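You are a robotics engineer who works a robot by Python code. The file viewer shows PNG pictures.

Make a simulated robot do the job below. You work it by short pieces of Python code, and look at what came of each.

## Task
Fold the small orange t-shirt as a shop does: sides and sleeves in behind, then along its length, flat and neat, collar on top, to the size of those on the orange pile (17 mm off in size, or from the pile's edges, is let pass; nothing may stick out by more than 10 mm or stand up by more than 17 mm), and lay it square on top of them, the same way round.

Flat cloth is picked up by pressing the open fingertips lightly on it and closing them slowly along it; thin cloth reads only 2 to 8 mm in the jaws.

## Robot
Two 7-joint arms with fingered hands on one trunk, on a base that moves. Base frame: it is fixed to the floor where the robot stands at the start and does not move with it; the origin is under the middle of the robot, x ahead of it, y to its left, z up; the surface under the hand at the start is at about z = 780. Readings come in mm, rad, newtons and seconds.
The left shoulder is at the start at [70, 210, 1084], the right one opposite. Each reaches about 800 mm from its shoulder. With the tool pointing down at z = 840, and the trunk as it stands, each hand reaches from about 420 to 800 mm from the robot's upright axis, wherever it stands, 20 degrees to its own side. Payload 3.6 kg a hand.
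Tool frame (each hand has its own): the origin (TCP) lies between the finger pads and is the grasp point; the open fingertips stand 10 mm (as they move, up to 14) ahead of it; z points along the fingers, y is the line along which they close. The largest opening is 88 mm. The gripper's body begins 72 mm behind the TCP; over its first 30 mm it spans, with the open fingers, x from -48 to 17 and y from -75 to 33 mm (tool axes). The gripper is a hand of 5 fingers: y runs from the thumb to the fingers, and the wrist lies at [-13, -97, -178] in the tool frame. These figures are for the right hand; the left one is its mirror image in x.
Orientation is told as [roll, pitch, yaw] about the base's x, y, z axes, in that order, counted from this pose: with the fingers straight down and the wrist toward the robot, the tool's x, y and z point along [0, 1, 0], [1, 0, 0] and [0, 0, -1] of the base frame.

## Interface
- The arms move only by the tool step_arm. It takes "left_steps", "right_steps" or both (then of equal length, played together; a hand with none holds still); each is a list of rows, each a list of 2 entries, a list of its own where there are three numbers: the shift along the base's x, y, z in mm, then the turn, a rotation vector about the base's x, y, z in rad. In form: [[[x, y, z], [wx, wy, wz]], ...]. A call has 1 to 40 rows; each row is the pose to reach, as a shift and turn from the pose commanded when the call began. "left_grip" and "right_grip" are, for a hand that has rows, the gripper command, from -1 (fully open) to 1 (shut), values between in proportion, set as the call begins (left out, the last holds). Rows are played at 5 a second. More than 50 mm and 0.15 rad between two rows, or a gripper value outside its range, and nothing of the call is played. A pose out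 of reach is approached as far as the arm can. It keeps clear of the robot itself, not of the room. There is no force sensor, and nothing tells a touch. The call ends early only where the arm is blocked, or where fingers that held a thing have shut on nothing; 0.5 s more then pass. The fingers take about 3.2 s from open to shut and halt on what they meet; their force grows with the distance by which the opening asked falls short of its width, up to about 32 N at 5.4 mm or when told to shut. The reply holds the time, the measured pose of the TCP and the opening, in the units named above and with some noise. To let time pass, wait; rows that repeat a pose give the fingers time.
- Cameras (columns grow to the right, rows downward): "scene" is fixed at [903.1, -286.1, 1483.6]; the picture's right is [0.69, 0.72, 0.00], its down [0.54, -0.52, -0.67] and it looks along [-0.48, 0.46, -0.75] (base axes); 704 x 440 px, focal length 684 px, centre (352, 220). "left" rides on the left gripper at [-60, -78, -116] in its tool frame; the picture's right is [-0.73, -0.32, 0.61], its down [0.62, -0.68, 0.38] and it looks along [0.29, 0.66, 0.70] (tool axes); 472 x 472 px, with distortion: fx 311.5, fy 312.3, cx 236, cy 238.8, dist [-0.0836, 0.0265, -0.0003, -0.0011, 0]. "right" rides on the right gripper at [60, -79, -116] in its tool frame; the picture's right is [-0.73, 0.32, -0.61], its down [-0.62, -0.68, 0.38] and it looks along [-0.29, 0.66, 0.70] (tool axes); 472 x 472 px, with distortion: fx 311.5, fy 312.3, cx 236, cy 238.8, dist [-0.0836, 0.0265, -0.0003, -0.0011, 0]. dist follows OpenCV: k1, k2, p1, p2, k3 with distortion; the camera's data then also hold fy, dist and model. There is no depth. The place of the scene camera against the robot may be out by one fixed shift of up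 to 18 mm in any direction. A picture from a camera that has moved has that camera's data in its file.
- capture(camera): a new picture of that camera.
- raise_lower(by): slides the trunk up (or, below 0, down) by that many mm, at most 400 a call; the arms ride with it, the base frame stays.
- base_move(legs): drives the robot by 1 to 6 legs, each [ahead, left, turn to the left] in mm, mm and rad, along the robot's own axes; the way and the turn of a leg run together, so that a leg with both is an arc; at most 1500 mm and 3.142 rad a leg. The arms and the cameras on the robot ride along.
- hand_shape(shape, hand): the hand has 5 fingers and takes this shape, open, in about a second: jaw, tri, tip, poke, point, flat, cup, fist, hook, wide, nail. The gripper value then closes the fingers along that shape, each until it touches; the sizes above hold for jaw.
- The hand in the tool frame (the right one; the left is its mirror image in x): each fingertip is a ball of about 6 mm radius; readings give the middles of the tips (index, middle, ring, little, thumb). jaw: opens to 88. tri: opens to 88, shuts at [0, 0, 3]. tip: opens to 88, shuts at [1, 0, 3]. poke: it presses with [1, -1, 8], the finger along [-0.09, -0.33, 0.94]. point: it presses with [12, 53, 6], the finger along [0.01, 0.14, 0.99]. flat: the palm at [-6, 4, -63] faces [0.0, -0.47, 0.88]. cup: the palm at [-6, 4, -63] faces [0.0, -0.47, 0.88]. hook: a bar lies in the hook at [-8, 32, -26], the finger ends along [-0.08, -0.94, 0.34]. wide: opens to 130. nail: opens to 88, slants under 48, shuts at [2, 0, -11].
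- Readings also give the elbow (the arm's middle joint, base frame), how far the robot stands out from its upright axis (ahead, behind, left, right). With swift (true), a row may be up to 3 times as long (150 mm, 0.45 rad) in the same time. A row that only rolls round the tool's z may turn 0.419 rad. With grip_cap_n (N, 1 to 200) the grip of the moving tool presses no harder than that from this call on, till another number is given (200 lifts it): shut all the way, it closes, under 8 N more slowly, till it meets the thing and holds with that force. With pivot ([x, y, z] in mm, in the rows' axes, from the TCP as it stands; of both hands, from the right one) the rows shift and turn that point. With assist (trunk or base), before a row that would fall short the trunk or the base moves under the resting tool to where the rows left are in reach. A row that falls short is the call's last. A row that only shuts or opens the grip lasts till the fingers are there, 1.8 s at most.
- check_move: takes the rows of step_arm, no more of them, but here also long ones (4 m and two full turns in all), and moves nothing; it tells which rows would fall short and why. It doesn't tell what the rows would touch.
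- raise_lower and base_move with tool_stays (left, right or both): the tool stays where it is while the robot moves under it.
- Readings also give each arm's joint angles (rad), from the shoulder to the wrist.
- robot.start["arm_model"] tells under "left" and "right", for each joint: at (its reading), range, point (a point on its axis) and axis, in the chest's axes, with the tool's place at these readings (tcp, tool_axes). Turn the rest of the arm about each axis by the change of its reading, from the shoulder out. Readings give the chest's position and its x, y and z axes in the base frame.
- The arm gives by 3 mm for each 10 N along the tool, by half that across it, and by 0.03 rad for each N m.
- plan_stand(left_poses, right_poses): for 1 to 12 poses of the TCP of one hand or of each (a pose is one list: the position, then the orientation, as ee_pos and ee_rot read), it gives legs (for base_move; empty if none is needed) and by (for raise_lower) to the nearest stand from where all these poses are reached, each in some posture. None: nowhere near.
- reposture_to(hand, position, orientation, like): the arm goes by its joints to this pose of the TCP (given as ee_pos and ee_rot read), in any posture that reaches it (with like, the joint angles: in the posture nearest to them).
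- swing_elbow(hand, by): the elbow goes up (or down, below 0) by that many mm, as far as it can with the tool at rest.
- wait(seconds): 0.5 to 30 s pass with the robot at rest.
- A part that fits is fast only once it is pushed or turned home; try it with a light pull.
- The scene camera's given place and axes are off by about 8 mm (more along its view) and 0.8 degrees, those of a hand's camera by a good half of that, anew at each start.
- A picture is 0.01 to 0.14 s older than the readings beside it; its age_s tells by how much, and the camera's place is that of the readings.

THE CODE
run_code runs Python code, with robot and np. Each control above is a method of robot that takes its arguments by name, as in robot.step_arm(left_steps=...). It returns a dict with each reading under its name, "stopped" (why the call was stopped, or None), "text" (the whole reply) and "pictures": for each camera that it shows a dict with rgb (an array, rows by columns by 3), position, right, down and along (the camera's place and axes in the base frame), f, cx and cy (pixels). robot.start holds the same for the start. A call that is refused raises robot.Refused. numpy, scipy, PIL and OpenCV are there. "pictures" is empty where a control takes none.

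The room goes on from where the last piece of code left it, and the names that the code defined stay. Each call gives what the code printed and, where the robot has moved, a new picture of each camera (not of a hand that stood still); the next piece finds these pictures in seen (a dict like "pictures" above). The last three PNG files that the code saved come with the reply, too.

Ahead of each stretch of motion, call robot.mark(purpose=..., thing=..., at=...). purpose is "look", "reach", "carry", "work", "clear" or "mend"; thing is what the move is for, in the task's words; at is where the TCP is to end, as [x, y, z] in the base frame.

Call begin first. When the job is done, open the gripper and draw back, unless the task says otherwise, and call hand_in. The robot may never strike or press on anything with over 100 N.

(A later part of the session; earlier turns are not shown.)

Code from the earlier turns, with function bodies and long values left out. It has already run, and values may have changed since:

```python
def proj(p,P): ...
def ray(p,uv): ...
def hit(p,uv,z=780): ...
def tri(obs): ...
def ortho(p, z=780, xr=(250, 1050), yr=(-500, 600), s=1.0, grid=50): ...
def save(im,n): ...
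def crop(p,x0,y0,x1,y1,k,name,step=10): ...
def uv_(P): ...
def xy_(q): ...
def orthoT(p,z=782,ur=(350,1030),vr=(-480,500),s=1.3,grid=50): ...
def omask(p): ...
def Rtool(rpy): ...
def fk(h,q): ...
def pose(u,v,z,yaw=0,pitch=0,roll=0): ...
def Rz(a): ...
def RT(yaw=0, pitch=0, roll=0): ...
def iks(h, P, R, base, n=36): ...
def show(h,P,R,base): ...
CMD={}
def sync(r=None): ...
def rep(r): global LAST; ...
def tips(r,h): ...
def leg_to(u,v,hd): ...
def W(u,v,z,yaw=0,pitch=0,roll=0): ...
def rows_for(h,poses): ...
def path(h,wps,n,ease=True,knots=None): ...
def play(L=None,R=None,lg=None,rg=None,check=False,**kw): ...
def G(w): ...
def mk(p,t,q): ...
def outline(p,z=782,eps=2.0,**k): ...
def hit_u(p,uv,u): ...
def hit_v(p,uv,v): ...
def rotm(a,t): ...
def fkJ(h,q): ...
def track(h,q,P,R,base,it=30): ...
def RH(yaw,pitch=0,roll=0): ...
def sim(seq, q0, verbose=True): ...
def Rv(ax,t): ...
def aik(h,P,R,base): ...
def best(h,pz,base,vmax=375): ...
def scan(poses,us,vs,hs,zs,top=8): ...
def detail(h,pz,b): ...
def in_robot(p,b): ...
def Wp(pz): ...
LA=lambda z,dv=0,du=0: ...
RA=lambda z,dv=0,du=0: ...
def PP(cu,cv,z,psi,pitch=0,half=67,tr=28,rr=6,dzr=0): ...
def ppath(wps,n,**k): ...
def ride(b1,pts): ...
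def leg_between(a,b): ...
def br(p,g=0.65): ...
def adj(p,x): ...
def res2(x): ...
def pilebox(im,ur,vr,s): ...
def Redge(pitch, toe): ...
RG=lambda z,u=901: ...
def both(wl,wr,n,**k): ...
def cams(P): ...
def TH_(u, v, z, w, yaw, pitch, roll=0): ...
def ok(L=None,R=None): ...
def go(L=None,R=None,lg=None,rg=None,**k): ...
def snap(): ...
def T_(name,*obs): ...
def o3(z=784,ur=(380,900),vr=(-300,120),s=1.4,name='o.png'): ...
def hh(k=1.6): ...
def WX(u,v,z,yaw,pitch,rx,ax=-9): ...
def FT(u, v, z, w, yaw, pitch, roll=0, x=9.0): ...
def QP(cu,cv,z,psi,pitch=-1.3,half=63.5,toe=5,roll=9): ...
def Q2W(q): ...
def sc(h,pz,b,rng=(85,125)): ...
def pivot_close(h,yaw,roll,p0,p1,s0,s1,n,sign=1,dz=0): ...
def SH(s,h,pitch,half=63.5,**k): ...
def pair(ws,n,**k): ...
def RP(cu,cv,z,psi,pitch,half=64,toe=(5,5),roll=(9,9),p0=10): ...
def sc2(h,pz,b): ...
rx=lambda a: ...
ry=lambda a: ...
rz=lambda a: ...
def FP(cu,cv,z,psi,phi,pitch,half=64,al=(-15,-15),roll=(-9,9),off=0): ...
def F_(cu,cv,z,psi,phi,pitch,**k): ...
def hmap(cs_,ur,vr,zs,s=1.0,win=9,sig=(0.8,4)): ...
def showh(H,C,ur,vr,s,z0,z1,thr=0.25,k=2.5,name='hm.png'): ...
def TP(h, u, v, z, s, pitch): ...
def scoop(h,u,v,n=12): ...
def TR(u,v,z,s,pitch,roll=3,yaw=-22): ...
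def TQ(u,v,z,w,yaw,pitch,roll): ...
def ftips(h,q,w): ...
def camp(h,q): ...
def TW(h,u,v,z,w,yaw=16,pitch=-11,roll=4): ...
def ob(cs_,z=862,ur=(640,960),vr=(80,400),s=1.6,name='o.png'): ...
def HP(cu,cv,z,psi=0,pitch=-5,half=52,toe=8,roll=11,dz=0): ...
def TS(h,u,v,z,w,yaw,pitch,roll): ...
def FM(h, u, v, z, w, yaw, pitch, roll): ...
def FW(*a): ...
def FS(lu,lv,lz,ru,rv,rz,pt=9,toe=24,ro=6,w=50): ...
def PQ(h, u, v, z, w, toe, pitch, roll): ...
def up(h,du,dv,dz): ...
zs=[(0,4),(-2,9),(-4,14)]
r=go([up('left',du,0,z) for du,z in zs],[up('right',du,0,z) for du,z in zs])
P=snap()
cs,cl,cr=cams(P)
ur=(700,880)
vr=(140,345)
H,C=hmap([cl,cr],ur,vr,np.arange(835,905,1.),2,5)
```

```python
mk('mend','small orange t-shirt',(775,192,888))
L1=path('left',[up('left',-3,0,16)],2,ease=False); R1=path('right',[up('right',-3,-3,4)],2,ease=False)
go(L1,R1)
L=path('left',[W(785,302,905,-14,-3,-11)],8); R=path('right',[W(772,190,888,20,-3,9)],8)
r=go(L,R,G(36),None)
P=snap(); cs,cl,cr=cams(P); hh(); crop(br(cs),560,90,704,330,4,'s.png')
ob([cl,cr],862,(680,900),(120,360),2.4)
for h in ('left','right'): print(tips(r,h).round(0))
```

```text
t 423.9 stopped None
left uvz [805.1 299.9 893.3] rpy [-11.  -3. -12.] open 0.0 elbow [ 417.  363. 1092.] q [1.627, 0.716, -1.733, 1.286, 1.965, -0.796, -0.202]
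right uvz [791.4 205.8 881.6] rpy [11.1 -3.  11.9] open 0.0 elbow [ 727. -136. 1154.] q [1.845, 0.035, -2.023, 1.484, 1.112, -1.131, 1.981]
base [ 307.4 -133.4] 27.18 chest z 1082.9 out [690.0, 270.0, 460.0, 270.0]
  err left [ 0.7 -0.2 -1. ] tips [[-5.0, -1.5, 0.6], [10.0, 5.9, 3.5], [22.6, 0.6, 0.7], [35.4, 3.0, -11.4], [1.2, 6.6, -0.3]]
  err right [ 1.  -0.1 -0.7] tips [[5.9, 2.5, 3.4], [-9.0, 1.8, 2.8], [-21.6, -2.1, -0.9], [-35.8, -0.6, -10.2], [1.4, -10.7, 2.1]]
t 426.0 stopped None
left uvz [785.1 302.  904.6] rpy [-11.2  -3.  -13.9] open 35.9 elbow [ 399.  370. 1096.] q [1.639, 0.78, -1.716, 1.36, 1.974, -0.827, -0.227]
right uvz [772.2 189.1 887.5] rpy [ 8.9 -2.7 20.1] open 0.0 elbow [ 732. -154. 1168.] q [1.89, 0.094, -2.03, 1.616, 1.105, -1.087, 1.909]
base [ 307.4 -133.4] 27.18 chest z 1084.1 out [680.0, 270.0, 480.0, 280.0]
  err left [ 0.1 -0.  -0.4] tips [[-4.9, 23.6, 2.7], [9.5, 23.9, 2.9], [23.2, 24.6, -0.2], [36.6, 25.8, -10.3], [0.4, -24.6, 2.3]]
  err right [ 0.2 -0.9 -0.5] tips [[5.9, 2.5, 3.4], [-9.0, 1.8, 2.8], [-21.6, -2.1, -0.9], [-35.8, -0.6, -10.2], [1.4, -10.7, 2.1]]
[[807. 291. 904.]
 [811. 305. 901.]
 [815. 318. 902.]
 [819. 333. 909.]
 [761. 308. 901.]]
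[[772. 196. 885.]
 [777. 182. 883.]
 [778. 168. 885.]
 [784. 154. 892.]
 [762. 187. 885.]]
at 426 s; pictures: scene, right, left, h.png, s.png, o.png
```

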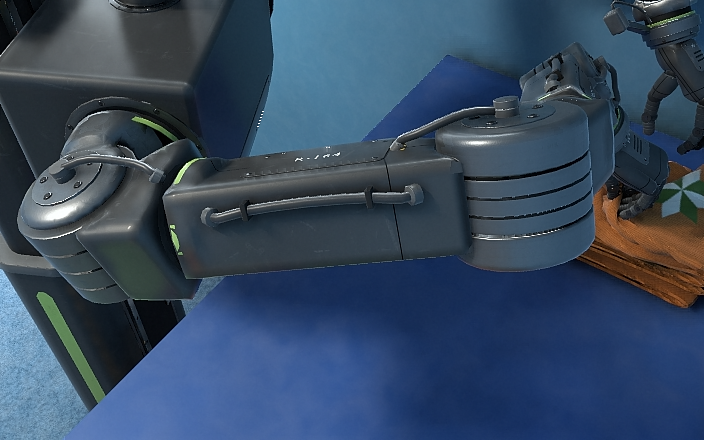

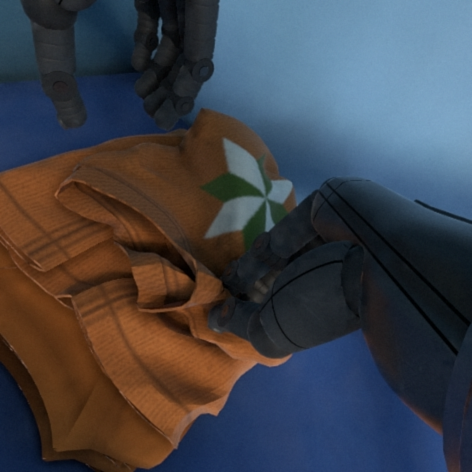

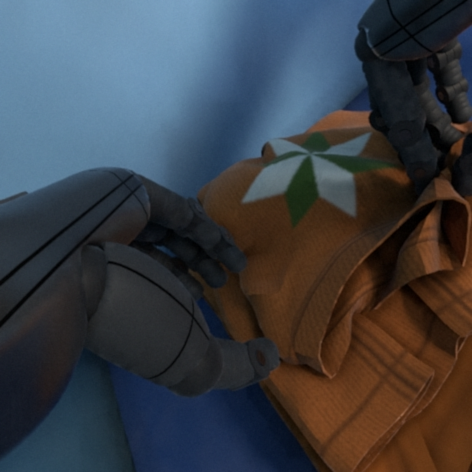

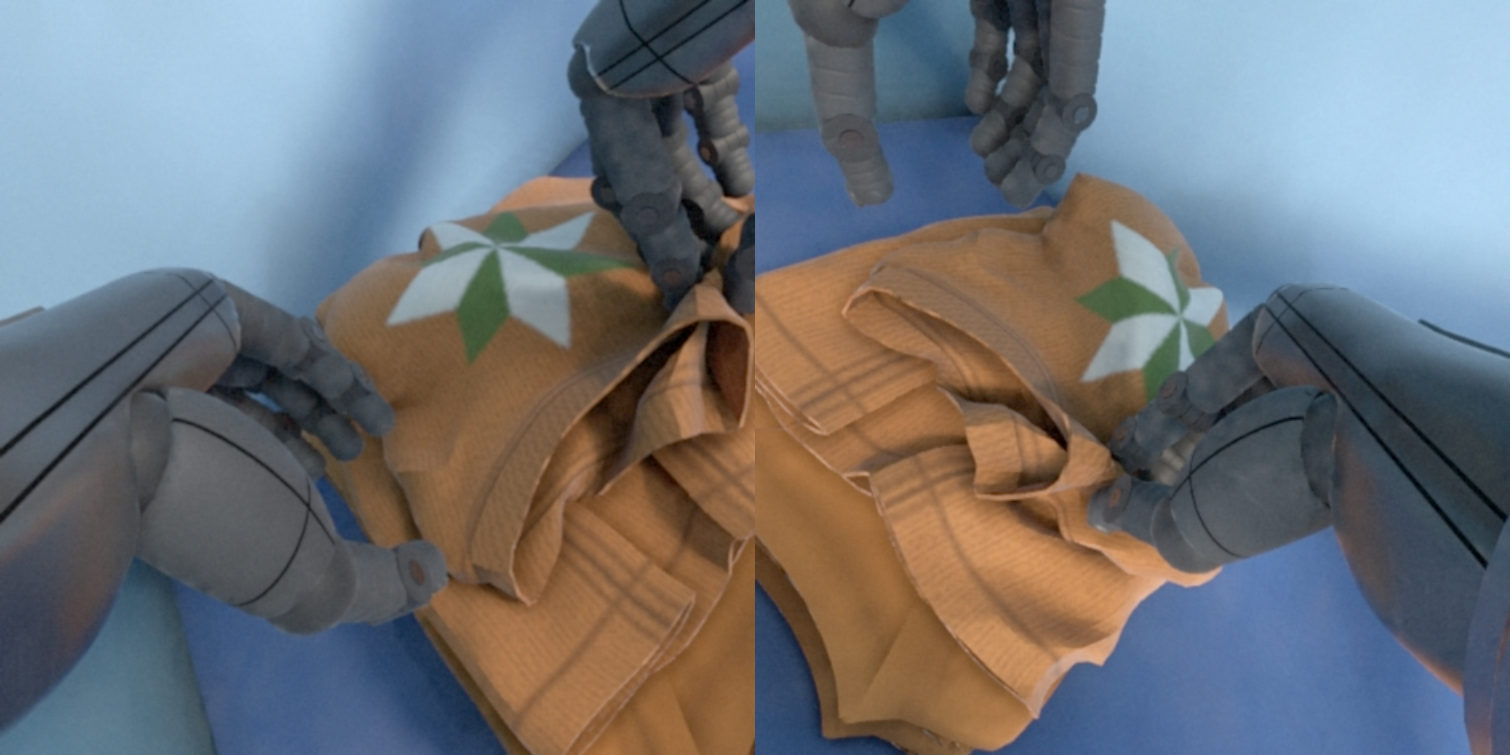

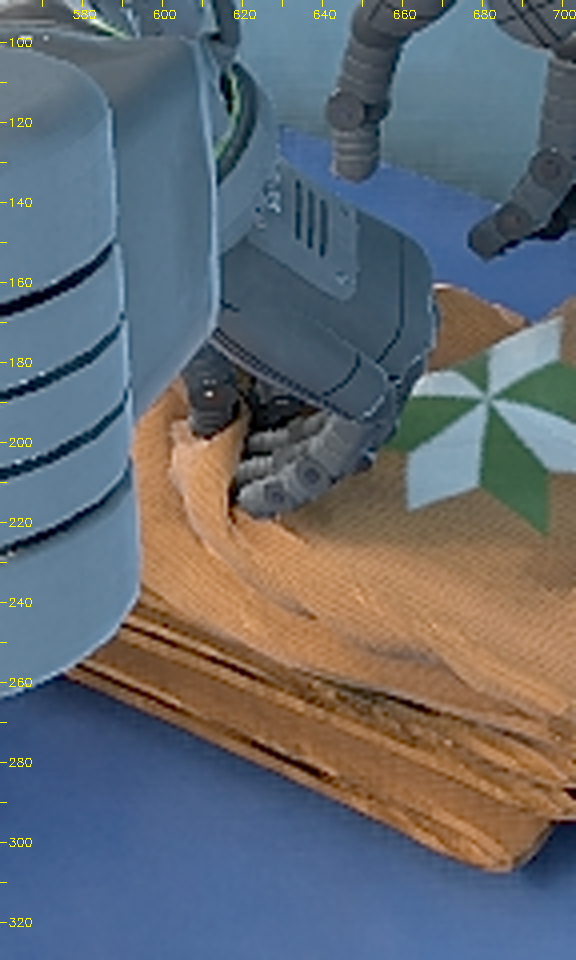

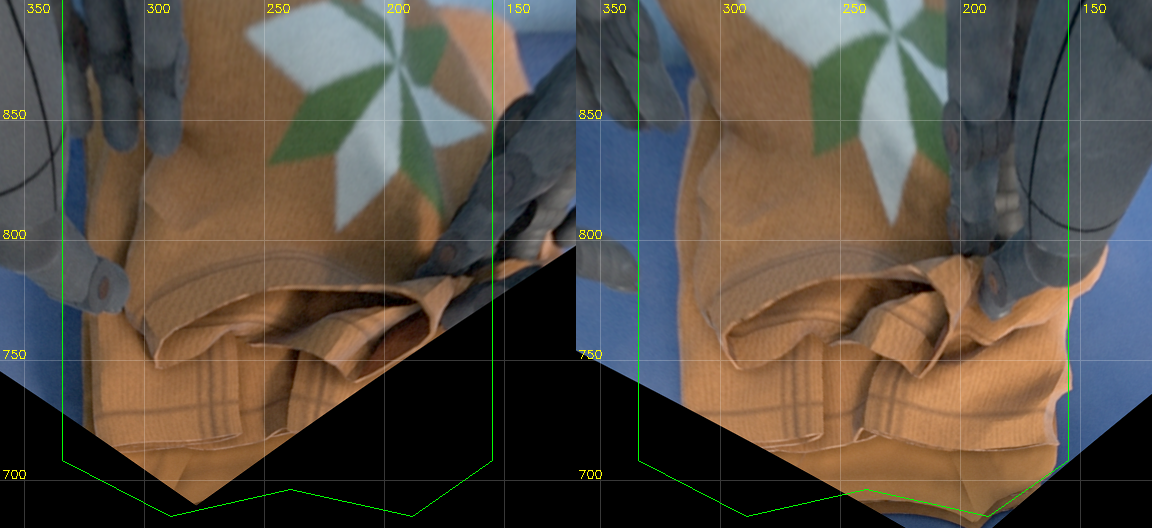

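```python
crop(br(cr),60,200,320,472,4,'b.png'); crop(br(cl),250,130,472,400,4,'a.png')
ur=(690,900); vr=(140,345)
H,C=hmap([cl,cr],ur,vr,np.arange(835,910,1.),2,5); showh(H,C,ur,vr,2,835,900)
```

```text
at 426 s; pictures: b.png, a.png, hm.png
```

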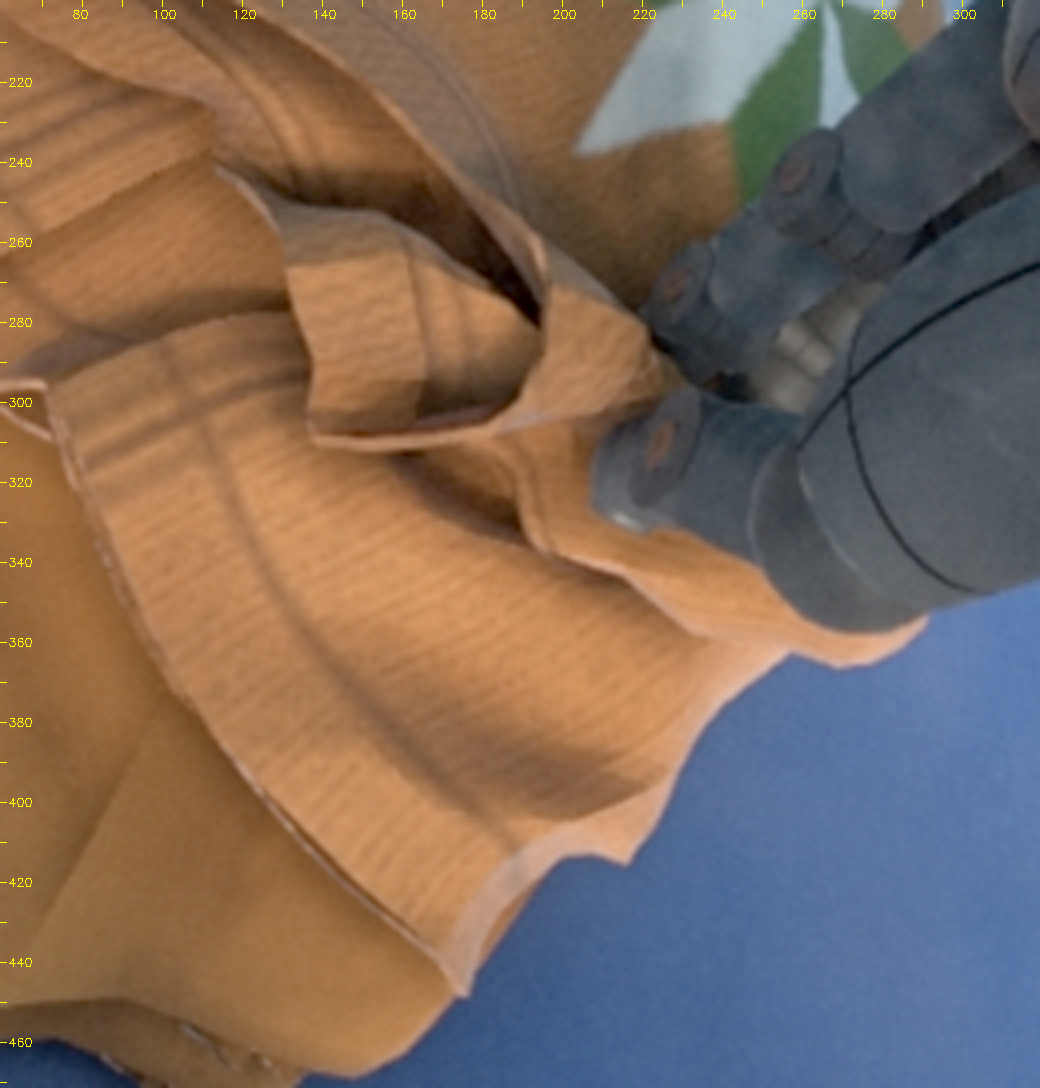

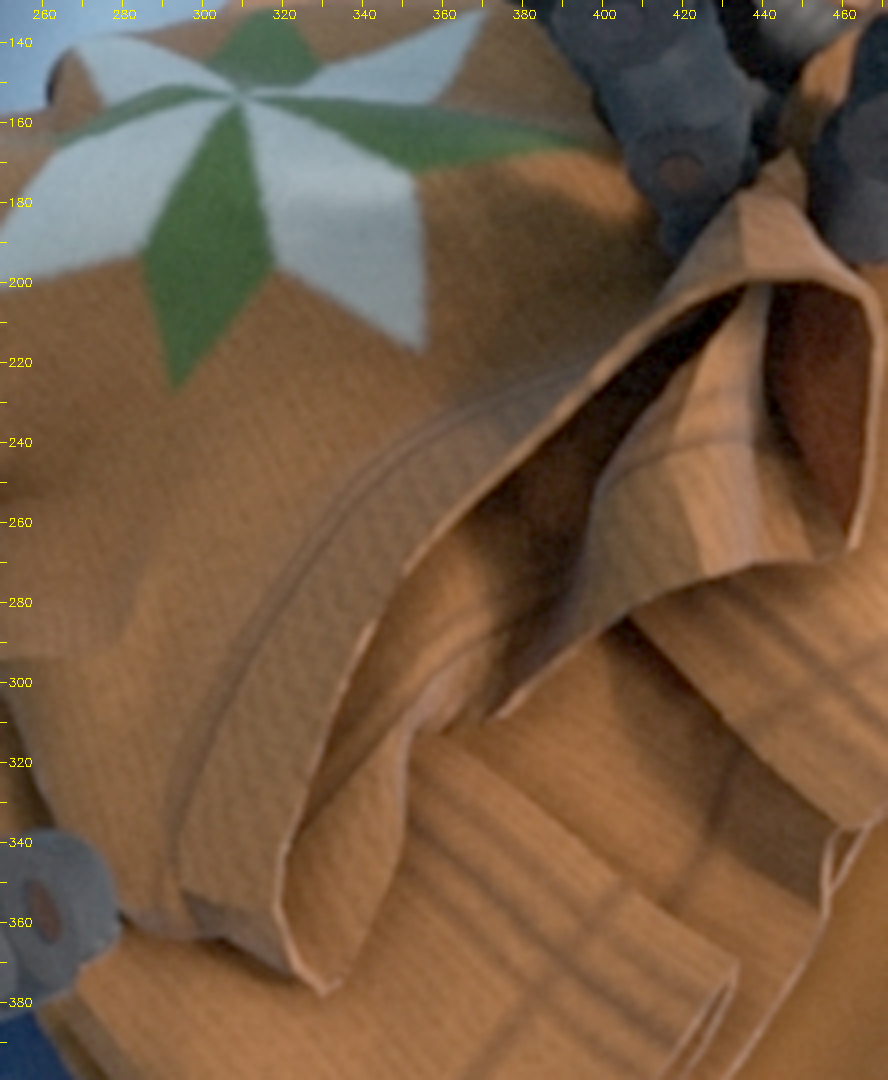

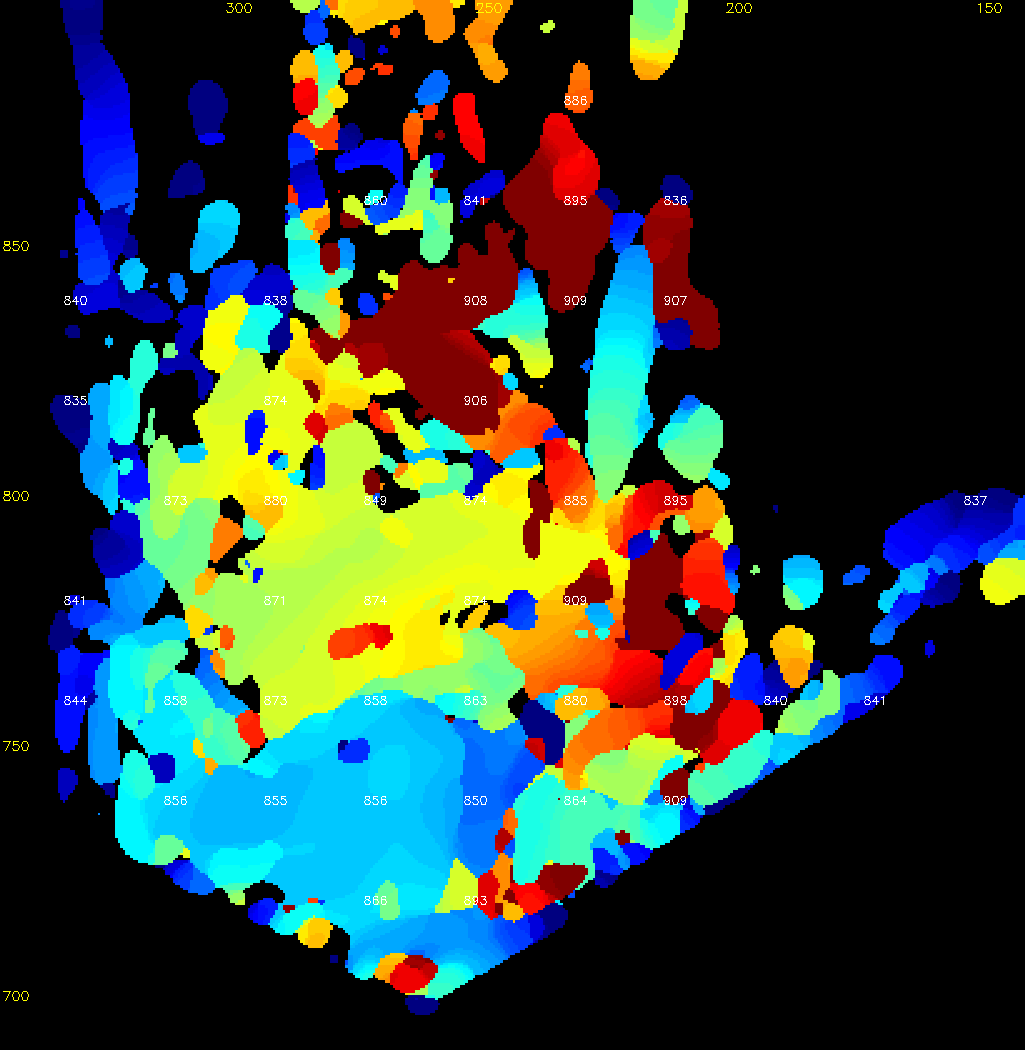

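```python
crop(br(cl),200,250,380,420,5,'a.png'); crop(br(cr),30,110,220,260,5,'b.png')
T_('Ltip',(cl,(331,378)),(cr,(54,196)))
T_('Lseam',(cl,(296,352)),(cr,(74,167)))
T_('star',(cl,(309,153)),(cr,(265,196)))
T_('petal',(cl,(356,218)),(cr,(204,238)))
T_('Rtip',(cl,(462,266)),(cr,(137,309)))
T_('hemLflap',(cl,(433,371)),(cr,(42,271)))
```

```text
Ltip [748.2 295.1 857.7] [[-0.0, -0.1], [-0.1, 0.0]]
Lseam [762.6 299.4 871.5] [[1.5, 2.8], [2.7, -0.8]]
star [824.7 220.2 906.8] [[0.4, 0.9], [0.8, -0.5]]
petal [793.7 225.6 876.3] [[-0.2, -0.4], [-0.4, 0.2]]
Rtip [738.6 216.4 871.1] [[0.3, 0.4], [0.4, -0.2]]
hemLflap [720.  259.4 858.1] [[0.4, 0.5], [0.6, -0.2]]
at 426 s; pictures: a.png, b.png
```

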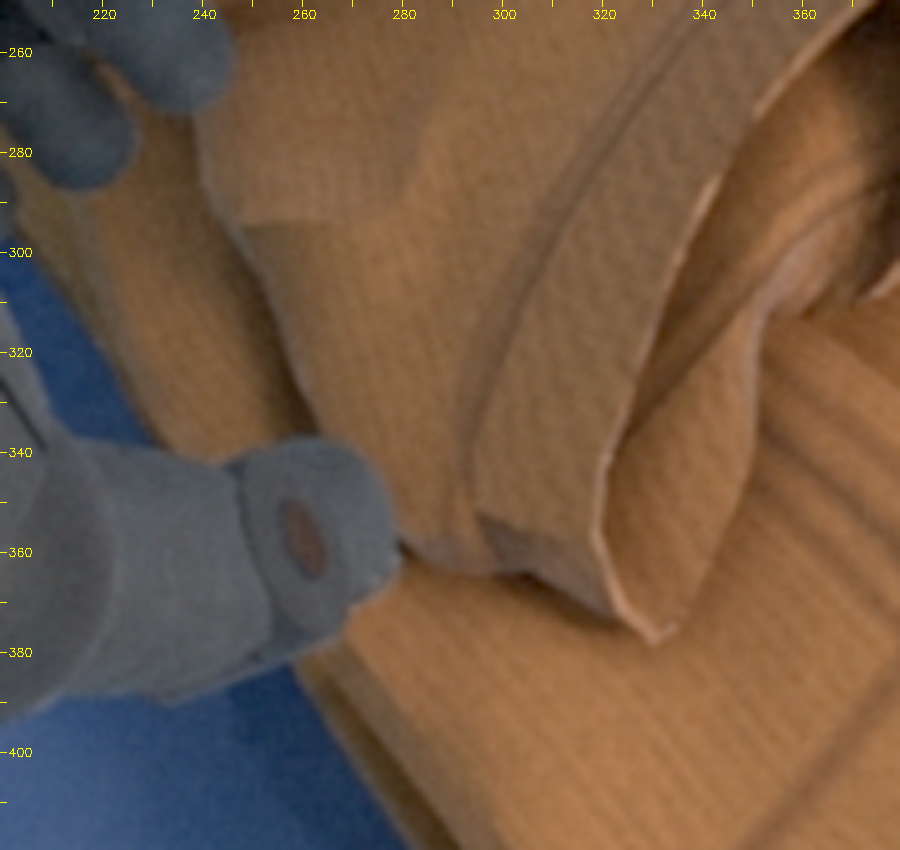

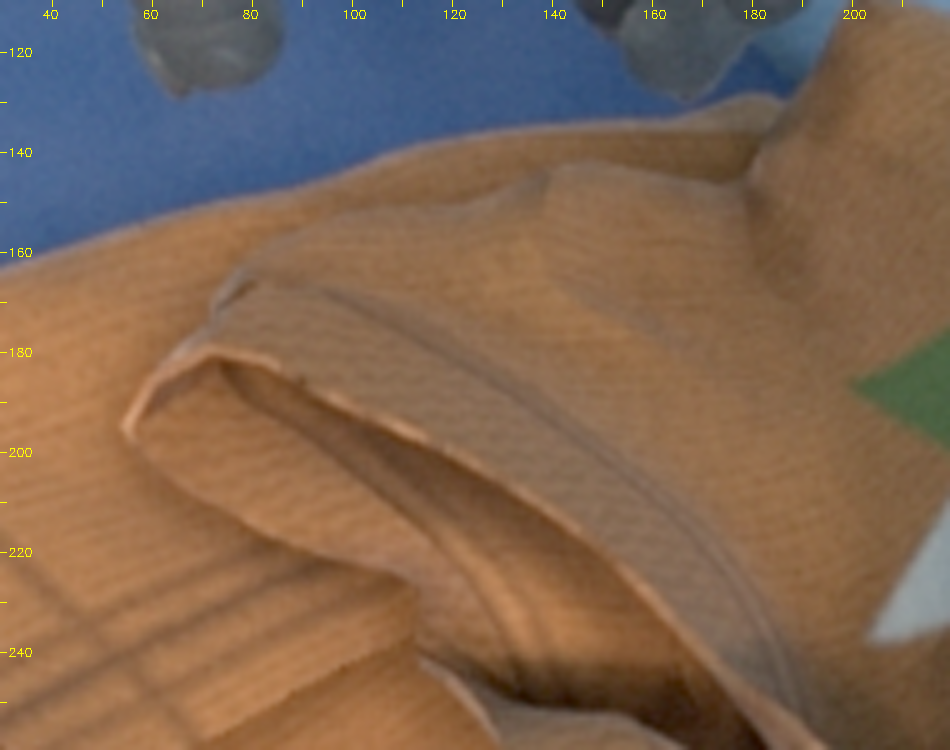

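```python
mk('mend','small orange t-shirt',(772,297,864))
L=path('left',[PQ('left',750,312,885,36,34,-5,8),PQ('left',751,311,859.5,36,34,-5,8)],9)
r=go(L,None)
P=snap(); cs,cl,cr=cams(P); hh()
ob([cl,cr],862,(680,900),(120,360),2.4)
for h in ('left',): print(tips(r,h).round(0))
```

```text
t 428.3 stopped None
left uvz [771.2 297.4 864. ] rpy [ -8.1  -5.3 -33.8] open 35.9 elbow [ 405.  367. 1063.] q [1.482, 0.754, -1.602, 1.248, 2.133, -0.946, -0.75]
right uvz [772.2 189.2 887.6] rpy [ 8.9 -2.7 20. ] open 0.0 elbow [ 732. -153. 1169.] q [1.887, 0.093, -2.03, 1.616, 1.103, -1.087, 1.911]
base [ 307.4 -133.4] 27.18 chest z 1085.4 out [670.0, 270.0, 460.0, 280.0]
  err left [ 0.3 -0.6 -0.1] tips [[-4.9, 23.6, 2.7], [9.5, 23.9, 2.9], [23.2, 24.6, -0.2], [36.6, 25.8, -10.3], [0.4, -24.6, 2.3]]
  err right [ 0.2 -0.8 -0.4] tips [[5.9, 2.5, 3.4], [-9.0, 1.8, 2.8], [-21.6, -2.1, -0.9], [-35.8, -0.6, -10.2], [1.4, -10.7, 2.1]]
[[788. 280. 864.]
 [796. 291. 862.]
 [805. 303. 863.]
 [813. 315. 871.]
 [751. 311. 859.]]
at 428 s; pictures: scene, left, h.png, o.png
```

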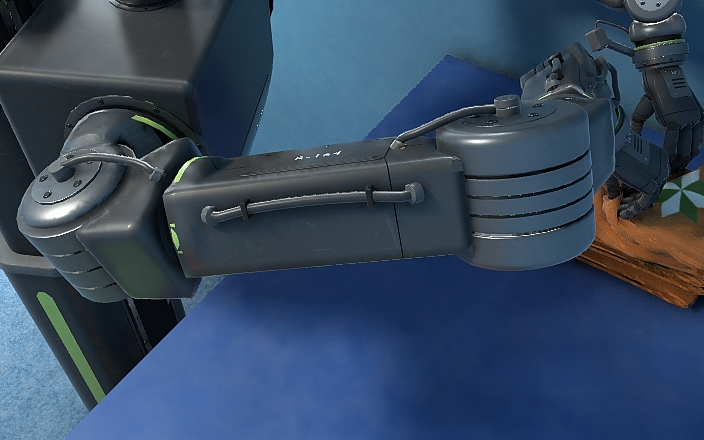

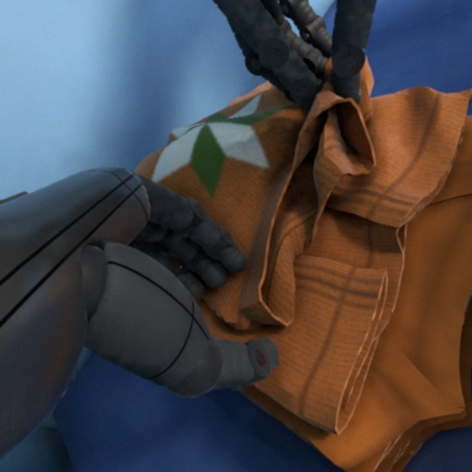

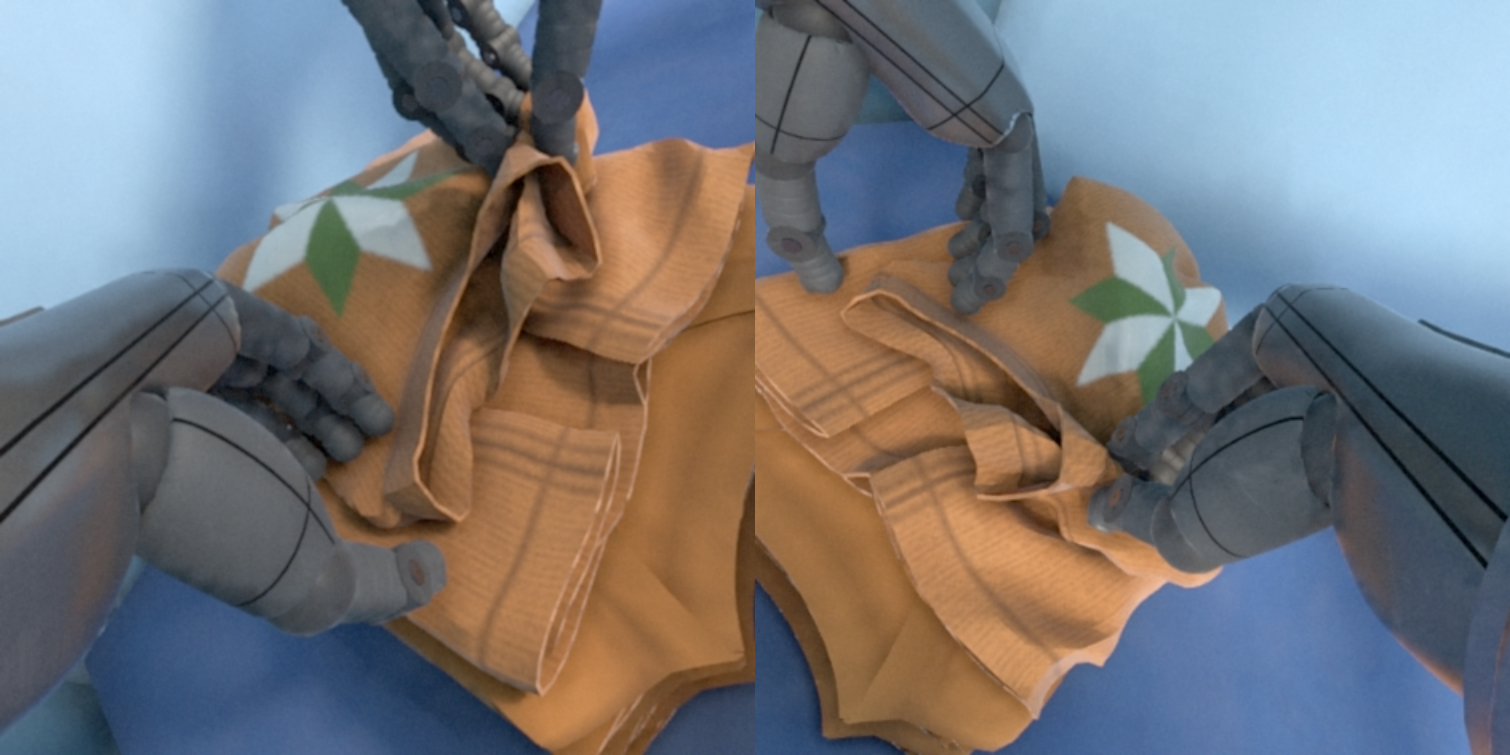

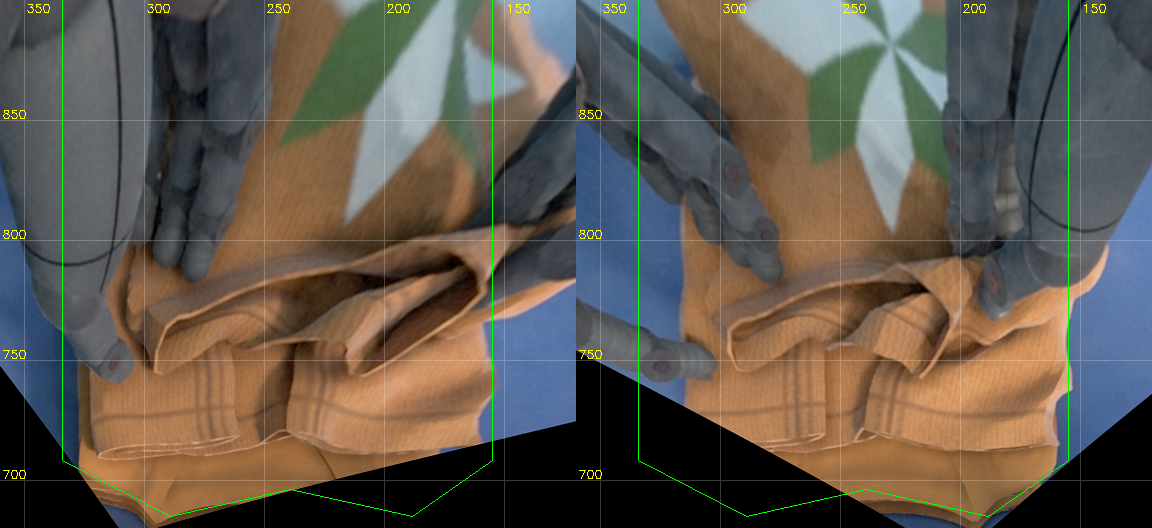

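```python
ks=[0.15,0.35,0.55,0.75,0.9,1,1,1]
r=go([up('left',3.3*k,-2.2*k,0) for k in ks],None,1,None)
print(tips(r,'left').round(0))
P=snap(); cs,cl,cr=cams(P); hh()
```

```text
t 431.9 stopped None
left uvz [774.1 295.2 864. ] rpy [ -8.1  -5.3 -33.8] open 0.0 elbow [ 408.  365. 1063.] q [1.482, 0.745, -1.602, 1.243, 2.129, -0.944, -0.745]
right uvz [772.2 189.4 887.5] rpy [ 8.9 -2.7 20. ] open 0.0 elbow [ 732. -153. 1169.] q [1.887, 0.093, -2.03, 1.614, 1.105, -1.087, 1.911]
base [ 307.4 -133.4] 27.18 chest z 1085.3 out [670.0, 270.0, 460.0, 280.0]
  err left [-0.1 -0.7 -0.1] tips [[-6.0, 0.8, 2.2], [9.3, -3.6, 1.2], [22.7, -1.2, -0.4], [35.2, -0.2, -9.4], [2.0, -2.9, 1.0]]
  err right [ 0.2 -0.6 -0.5] tips [[5.9, 2.5, 3.4], [-9.0, 1.8, 2.8], [-21.6, -2.1, -0.9], [-35.8, -0.6, -10.2], [1.4, -10.7, 2.1]]
[[771. 289. 863.]
 [776. 305. 861.]
 [786. 314. 861.]
 [794. 326. 868.]
 [773. 298. 862.]]
at 432 s; pictures: scene, left, h.png
```

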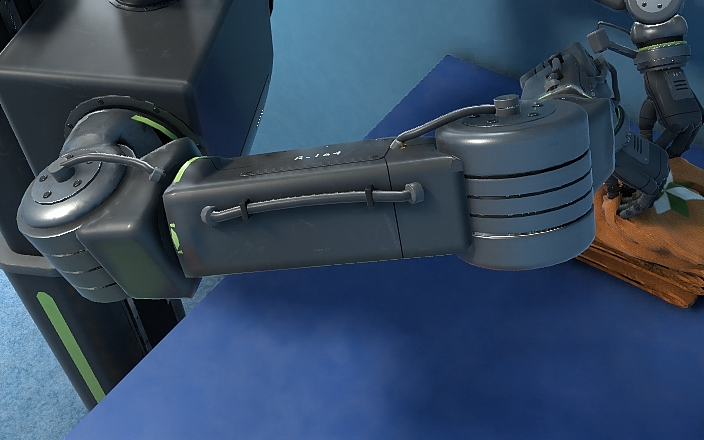

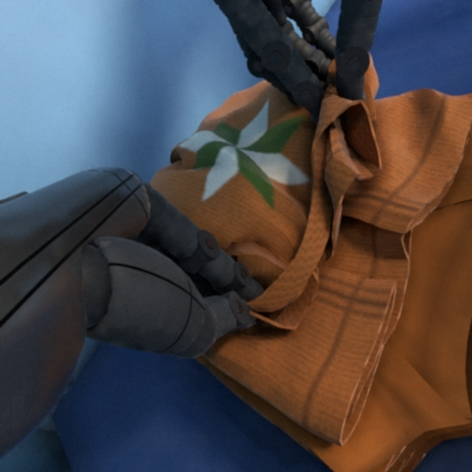

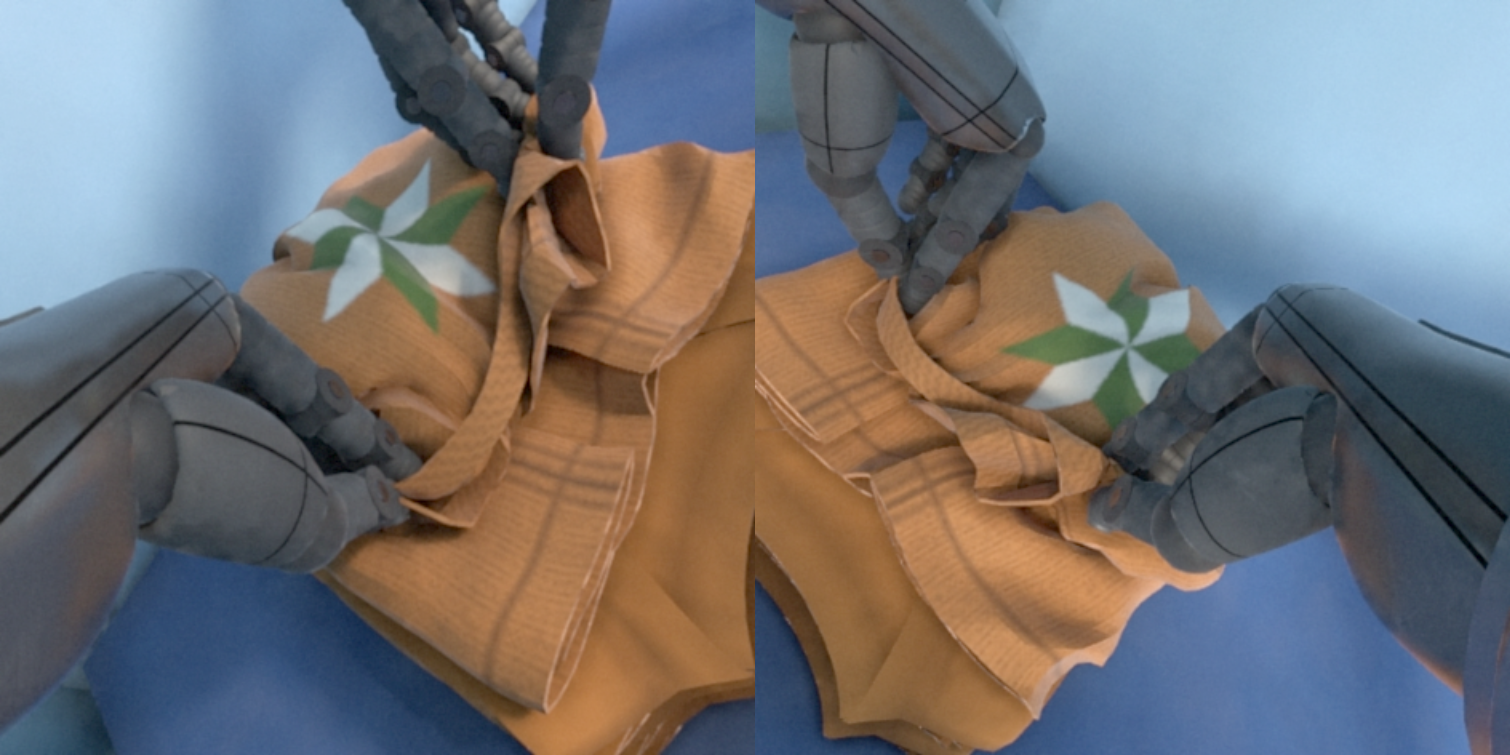

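```python
mk('mend','small orange t-shirt',(760,245,890))
L=path('left',[W(772,297,880,-34,-5,-8),W(758,301,890,-32,-4,-8)],7); R=path('right',[W(770,189,890,21,-3,9),W(764,189,891,22,-3,9)],7)
r=go(L,R)
P=snap(); cs,cl,cr=cams(P); hh(); crop(br(cs),560,90,704,330,4,'s.png')
ob([cl,cr],858,(680,940),(120,360),2.4)
```

```text
t 434.0 stopped None
left uvz [758.5 300.7 889.3] rpy [ -8.1  -3.9 -31.9] open 0.0 elbow [ 392.  374. 1077.] q [1.539, 0.808, -1.607, 1.332, 2.087, -0.969, -0.642]
right uvz [764.5 188.4 890.3] rpy [ 8.8 -3.  21.9] open 0.0 elbow [ 733. -156. 1172.] q [1.895, 0.099, -2.025, 1.648, 1.093, -1.084, 1.906]
base [ 307.4 -133.4] 27.18 chest z 1085.3 out [660.0, 270.0, 480.0, 280.0]
  err left [ 0.5 -0.3 -0.7] tips [[-6.7, 2.0, 2.9], [9.3, -3.6, 1.2], [22.7, -1.2, -0.4], [35.2, -0.2, -9.4], [2.0, -2.9, 1.0]]
  err right [ 0.5 -0.6 -0.7] tips [[5.9, 2.5, 3.4], [-9.0, 1.8, 2.8], [-21.6, -2.1, -0.9], [-35.8, -0.6, -10.2], [1.4, -10.7, 2.1]]
at 434 s; pictures: scene, right, left, h.png, s.png, o.png
```

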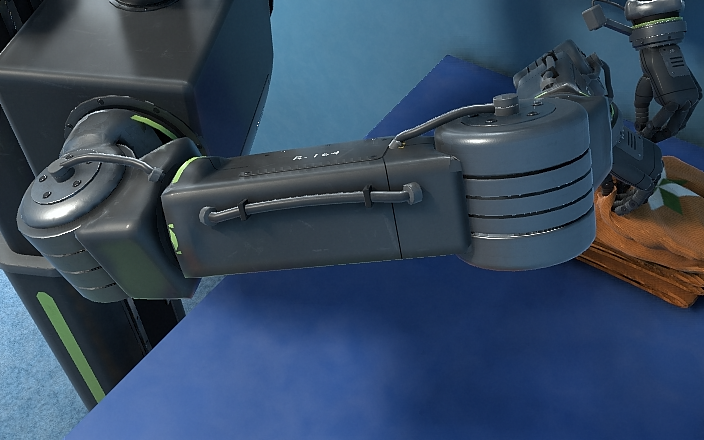

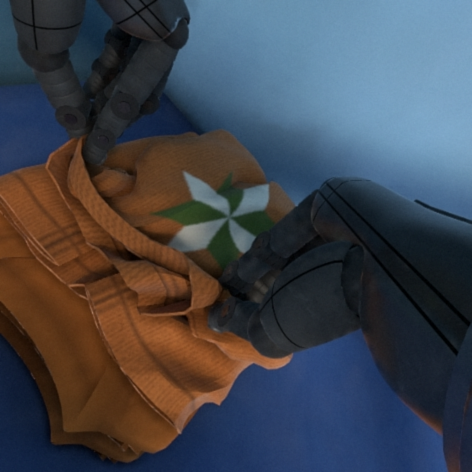

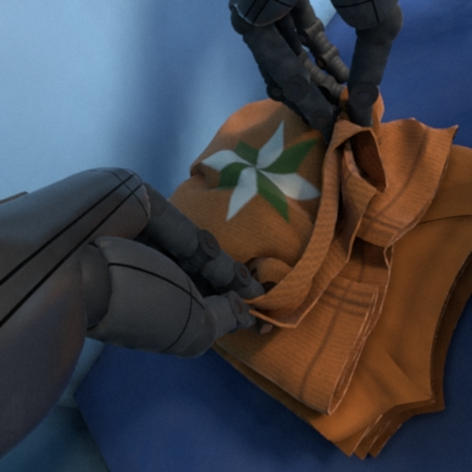

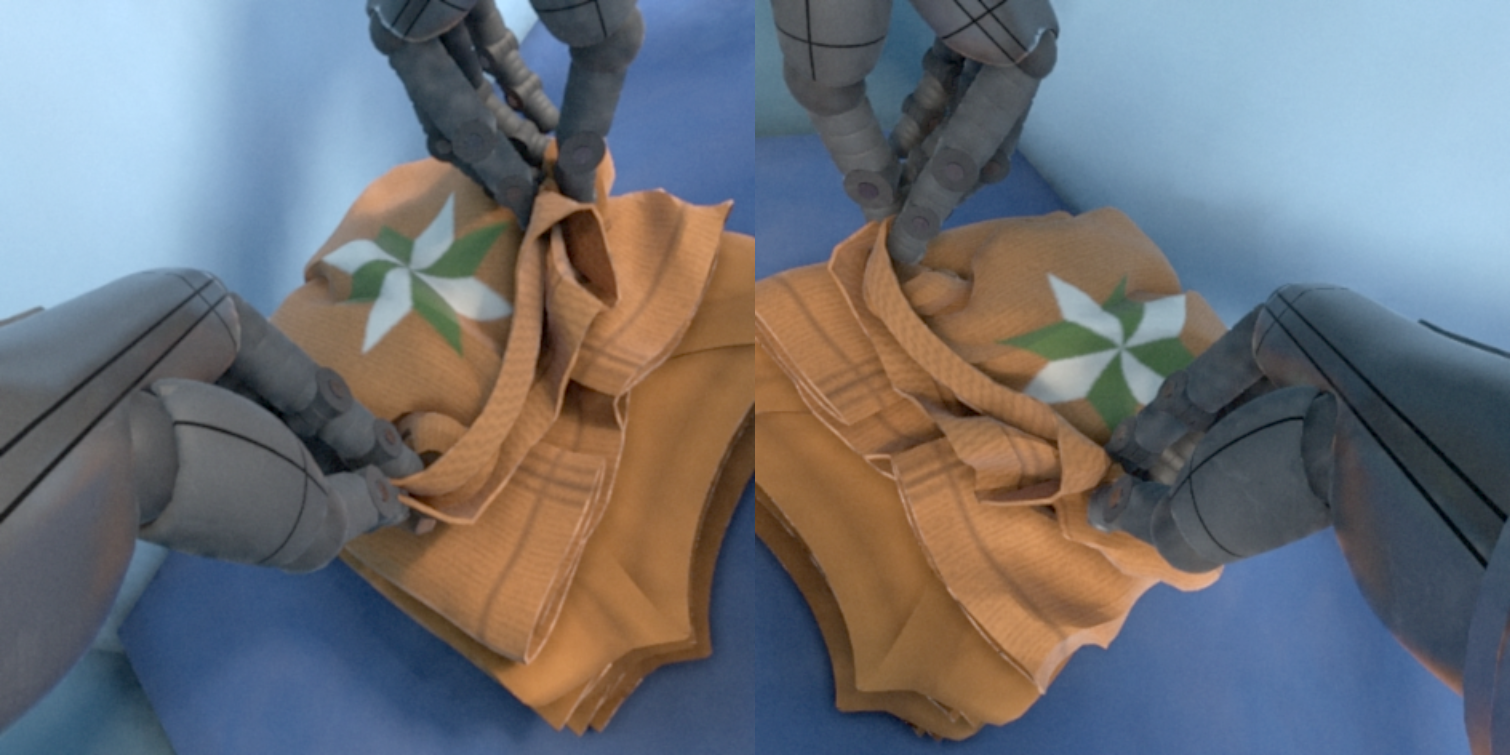

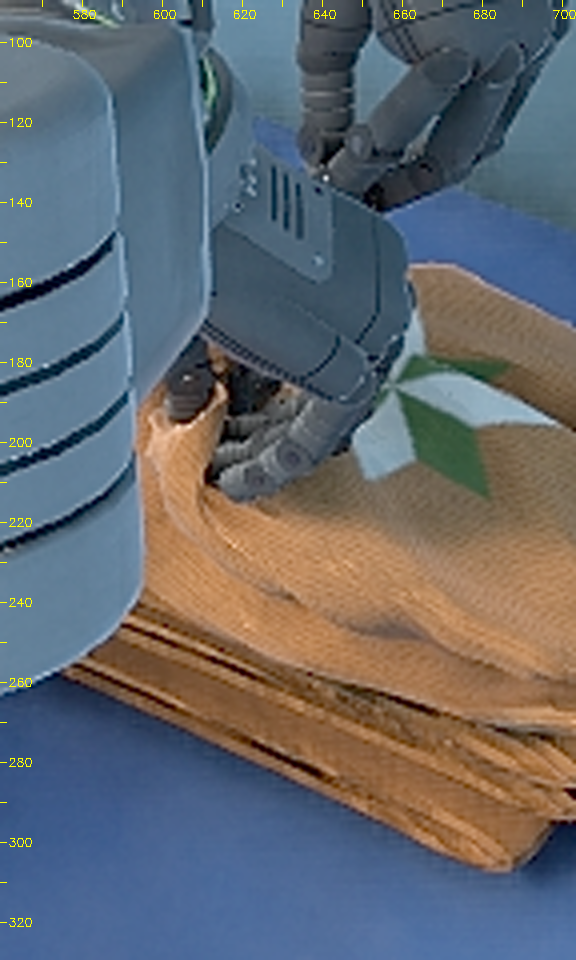

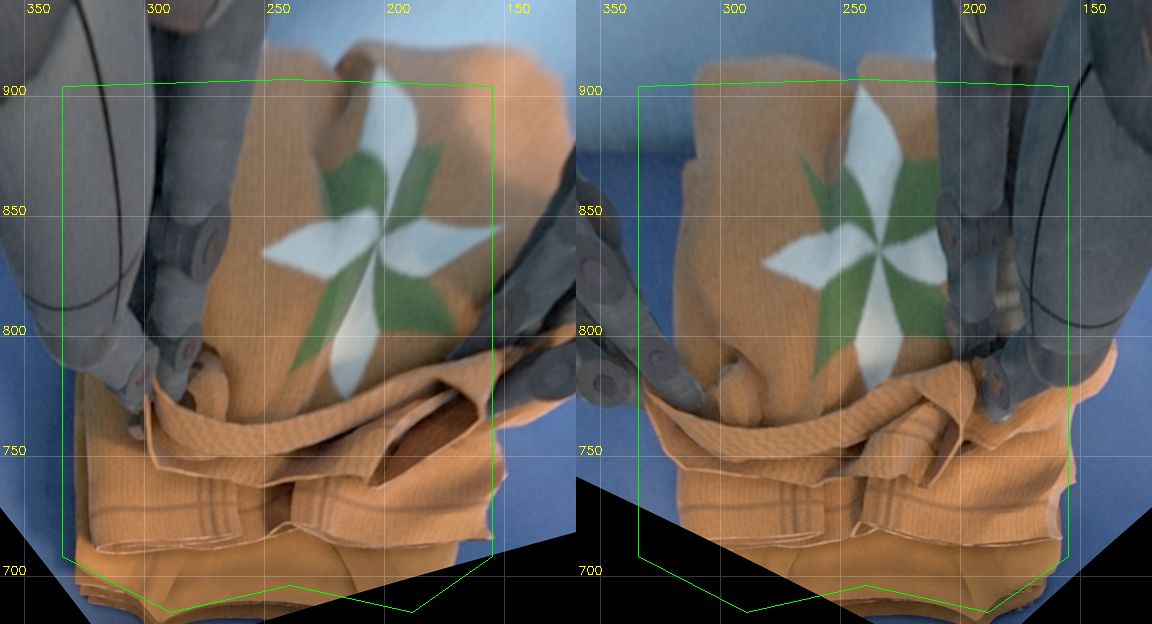

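```python
T_('star',(cl,(257,169)),(cr,(229,217)))
mk('mend','small orange t-shirt',(740,245,886))
L=path('left',[W(725,303,886,-30,-4,-8)],7); R=path('right',[W(758,188,887,23,-3,9)],7)
r=go(L,R)
P=snap(); cs,cl,cr=cams(P); hh(); crop(br(cs),560,90,704,330,4,'s.png')
ob([cl,cr],872,(660,940),(120,360),2.4)
```

```text
star [801.1 225.8 889.9] [[-0.6, -0.3], [-0.5, 0.5]]
t 435.8 stopped None
left uvz [725.3 301.8 884.9] rpy [ -7.9  -4.3 -30.2] open 0.0 elbow [ 354.  386. 1076.] q [1.532, 0.934, -1.614, 1.503, 2.04, -0.915, -0.574]
right uvz [758.2 188.3 886.9] rpy [ 8.8 -2.9 22.9] open 0.0 elbow [ 733. -156. 1170.] q [1.888, 0.099, -2.023, 1.662, 1.08, -1.082, 1.911]
base [ 307.4 -133.4] 27.18 chest z 1085.3 out [630.0, 270.0, 510.0, 280.0]
  err left [ 0.3 -1.2 -1.1] tips [[-6.7, 2.0, 2.9], [9.3, -3.6, 1.2], [22.7, -1.2, -0.4], [35.2, -0.2, -9.4], [2.0, -2.9, 1.0]]
  err right [ 0.2  0.3 -0.1] tips [[5.9, 2.5, 3.4], [-9.0, 1.8, 2.8], [-21.6, -2.1, -0.9], [-35.8, -0.6, -10.2], [1.4, -10.7, 2.1]]
at 436 s; pictures: scene, right, left, h.png, s.png, o.png
```

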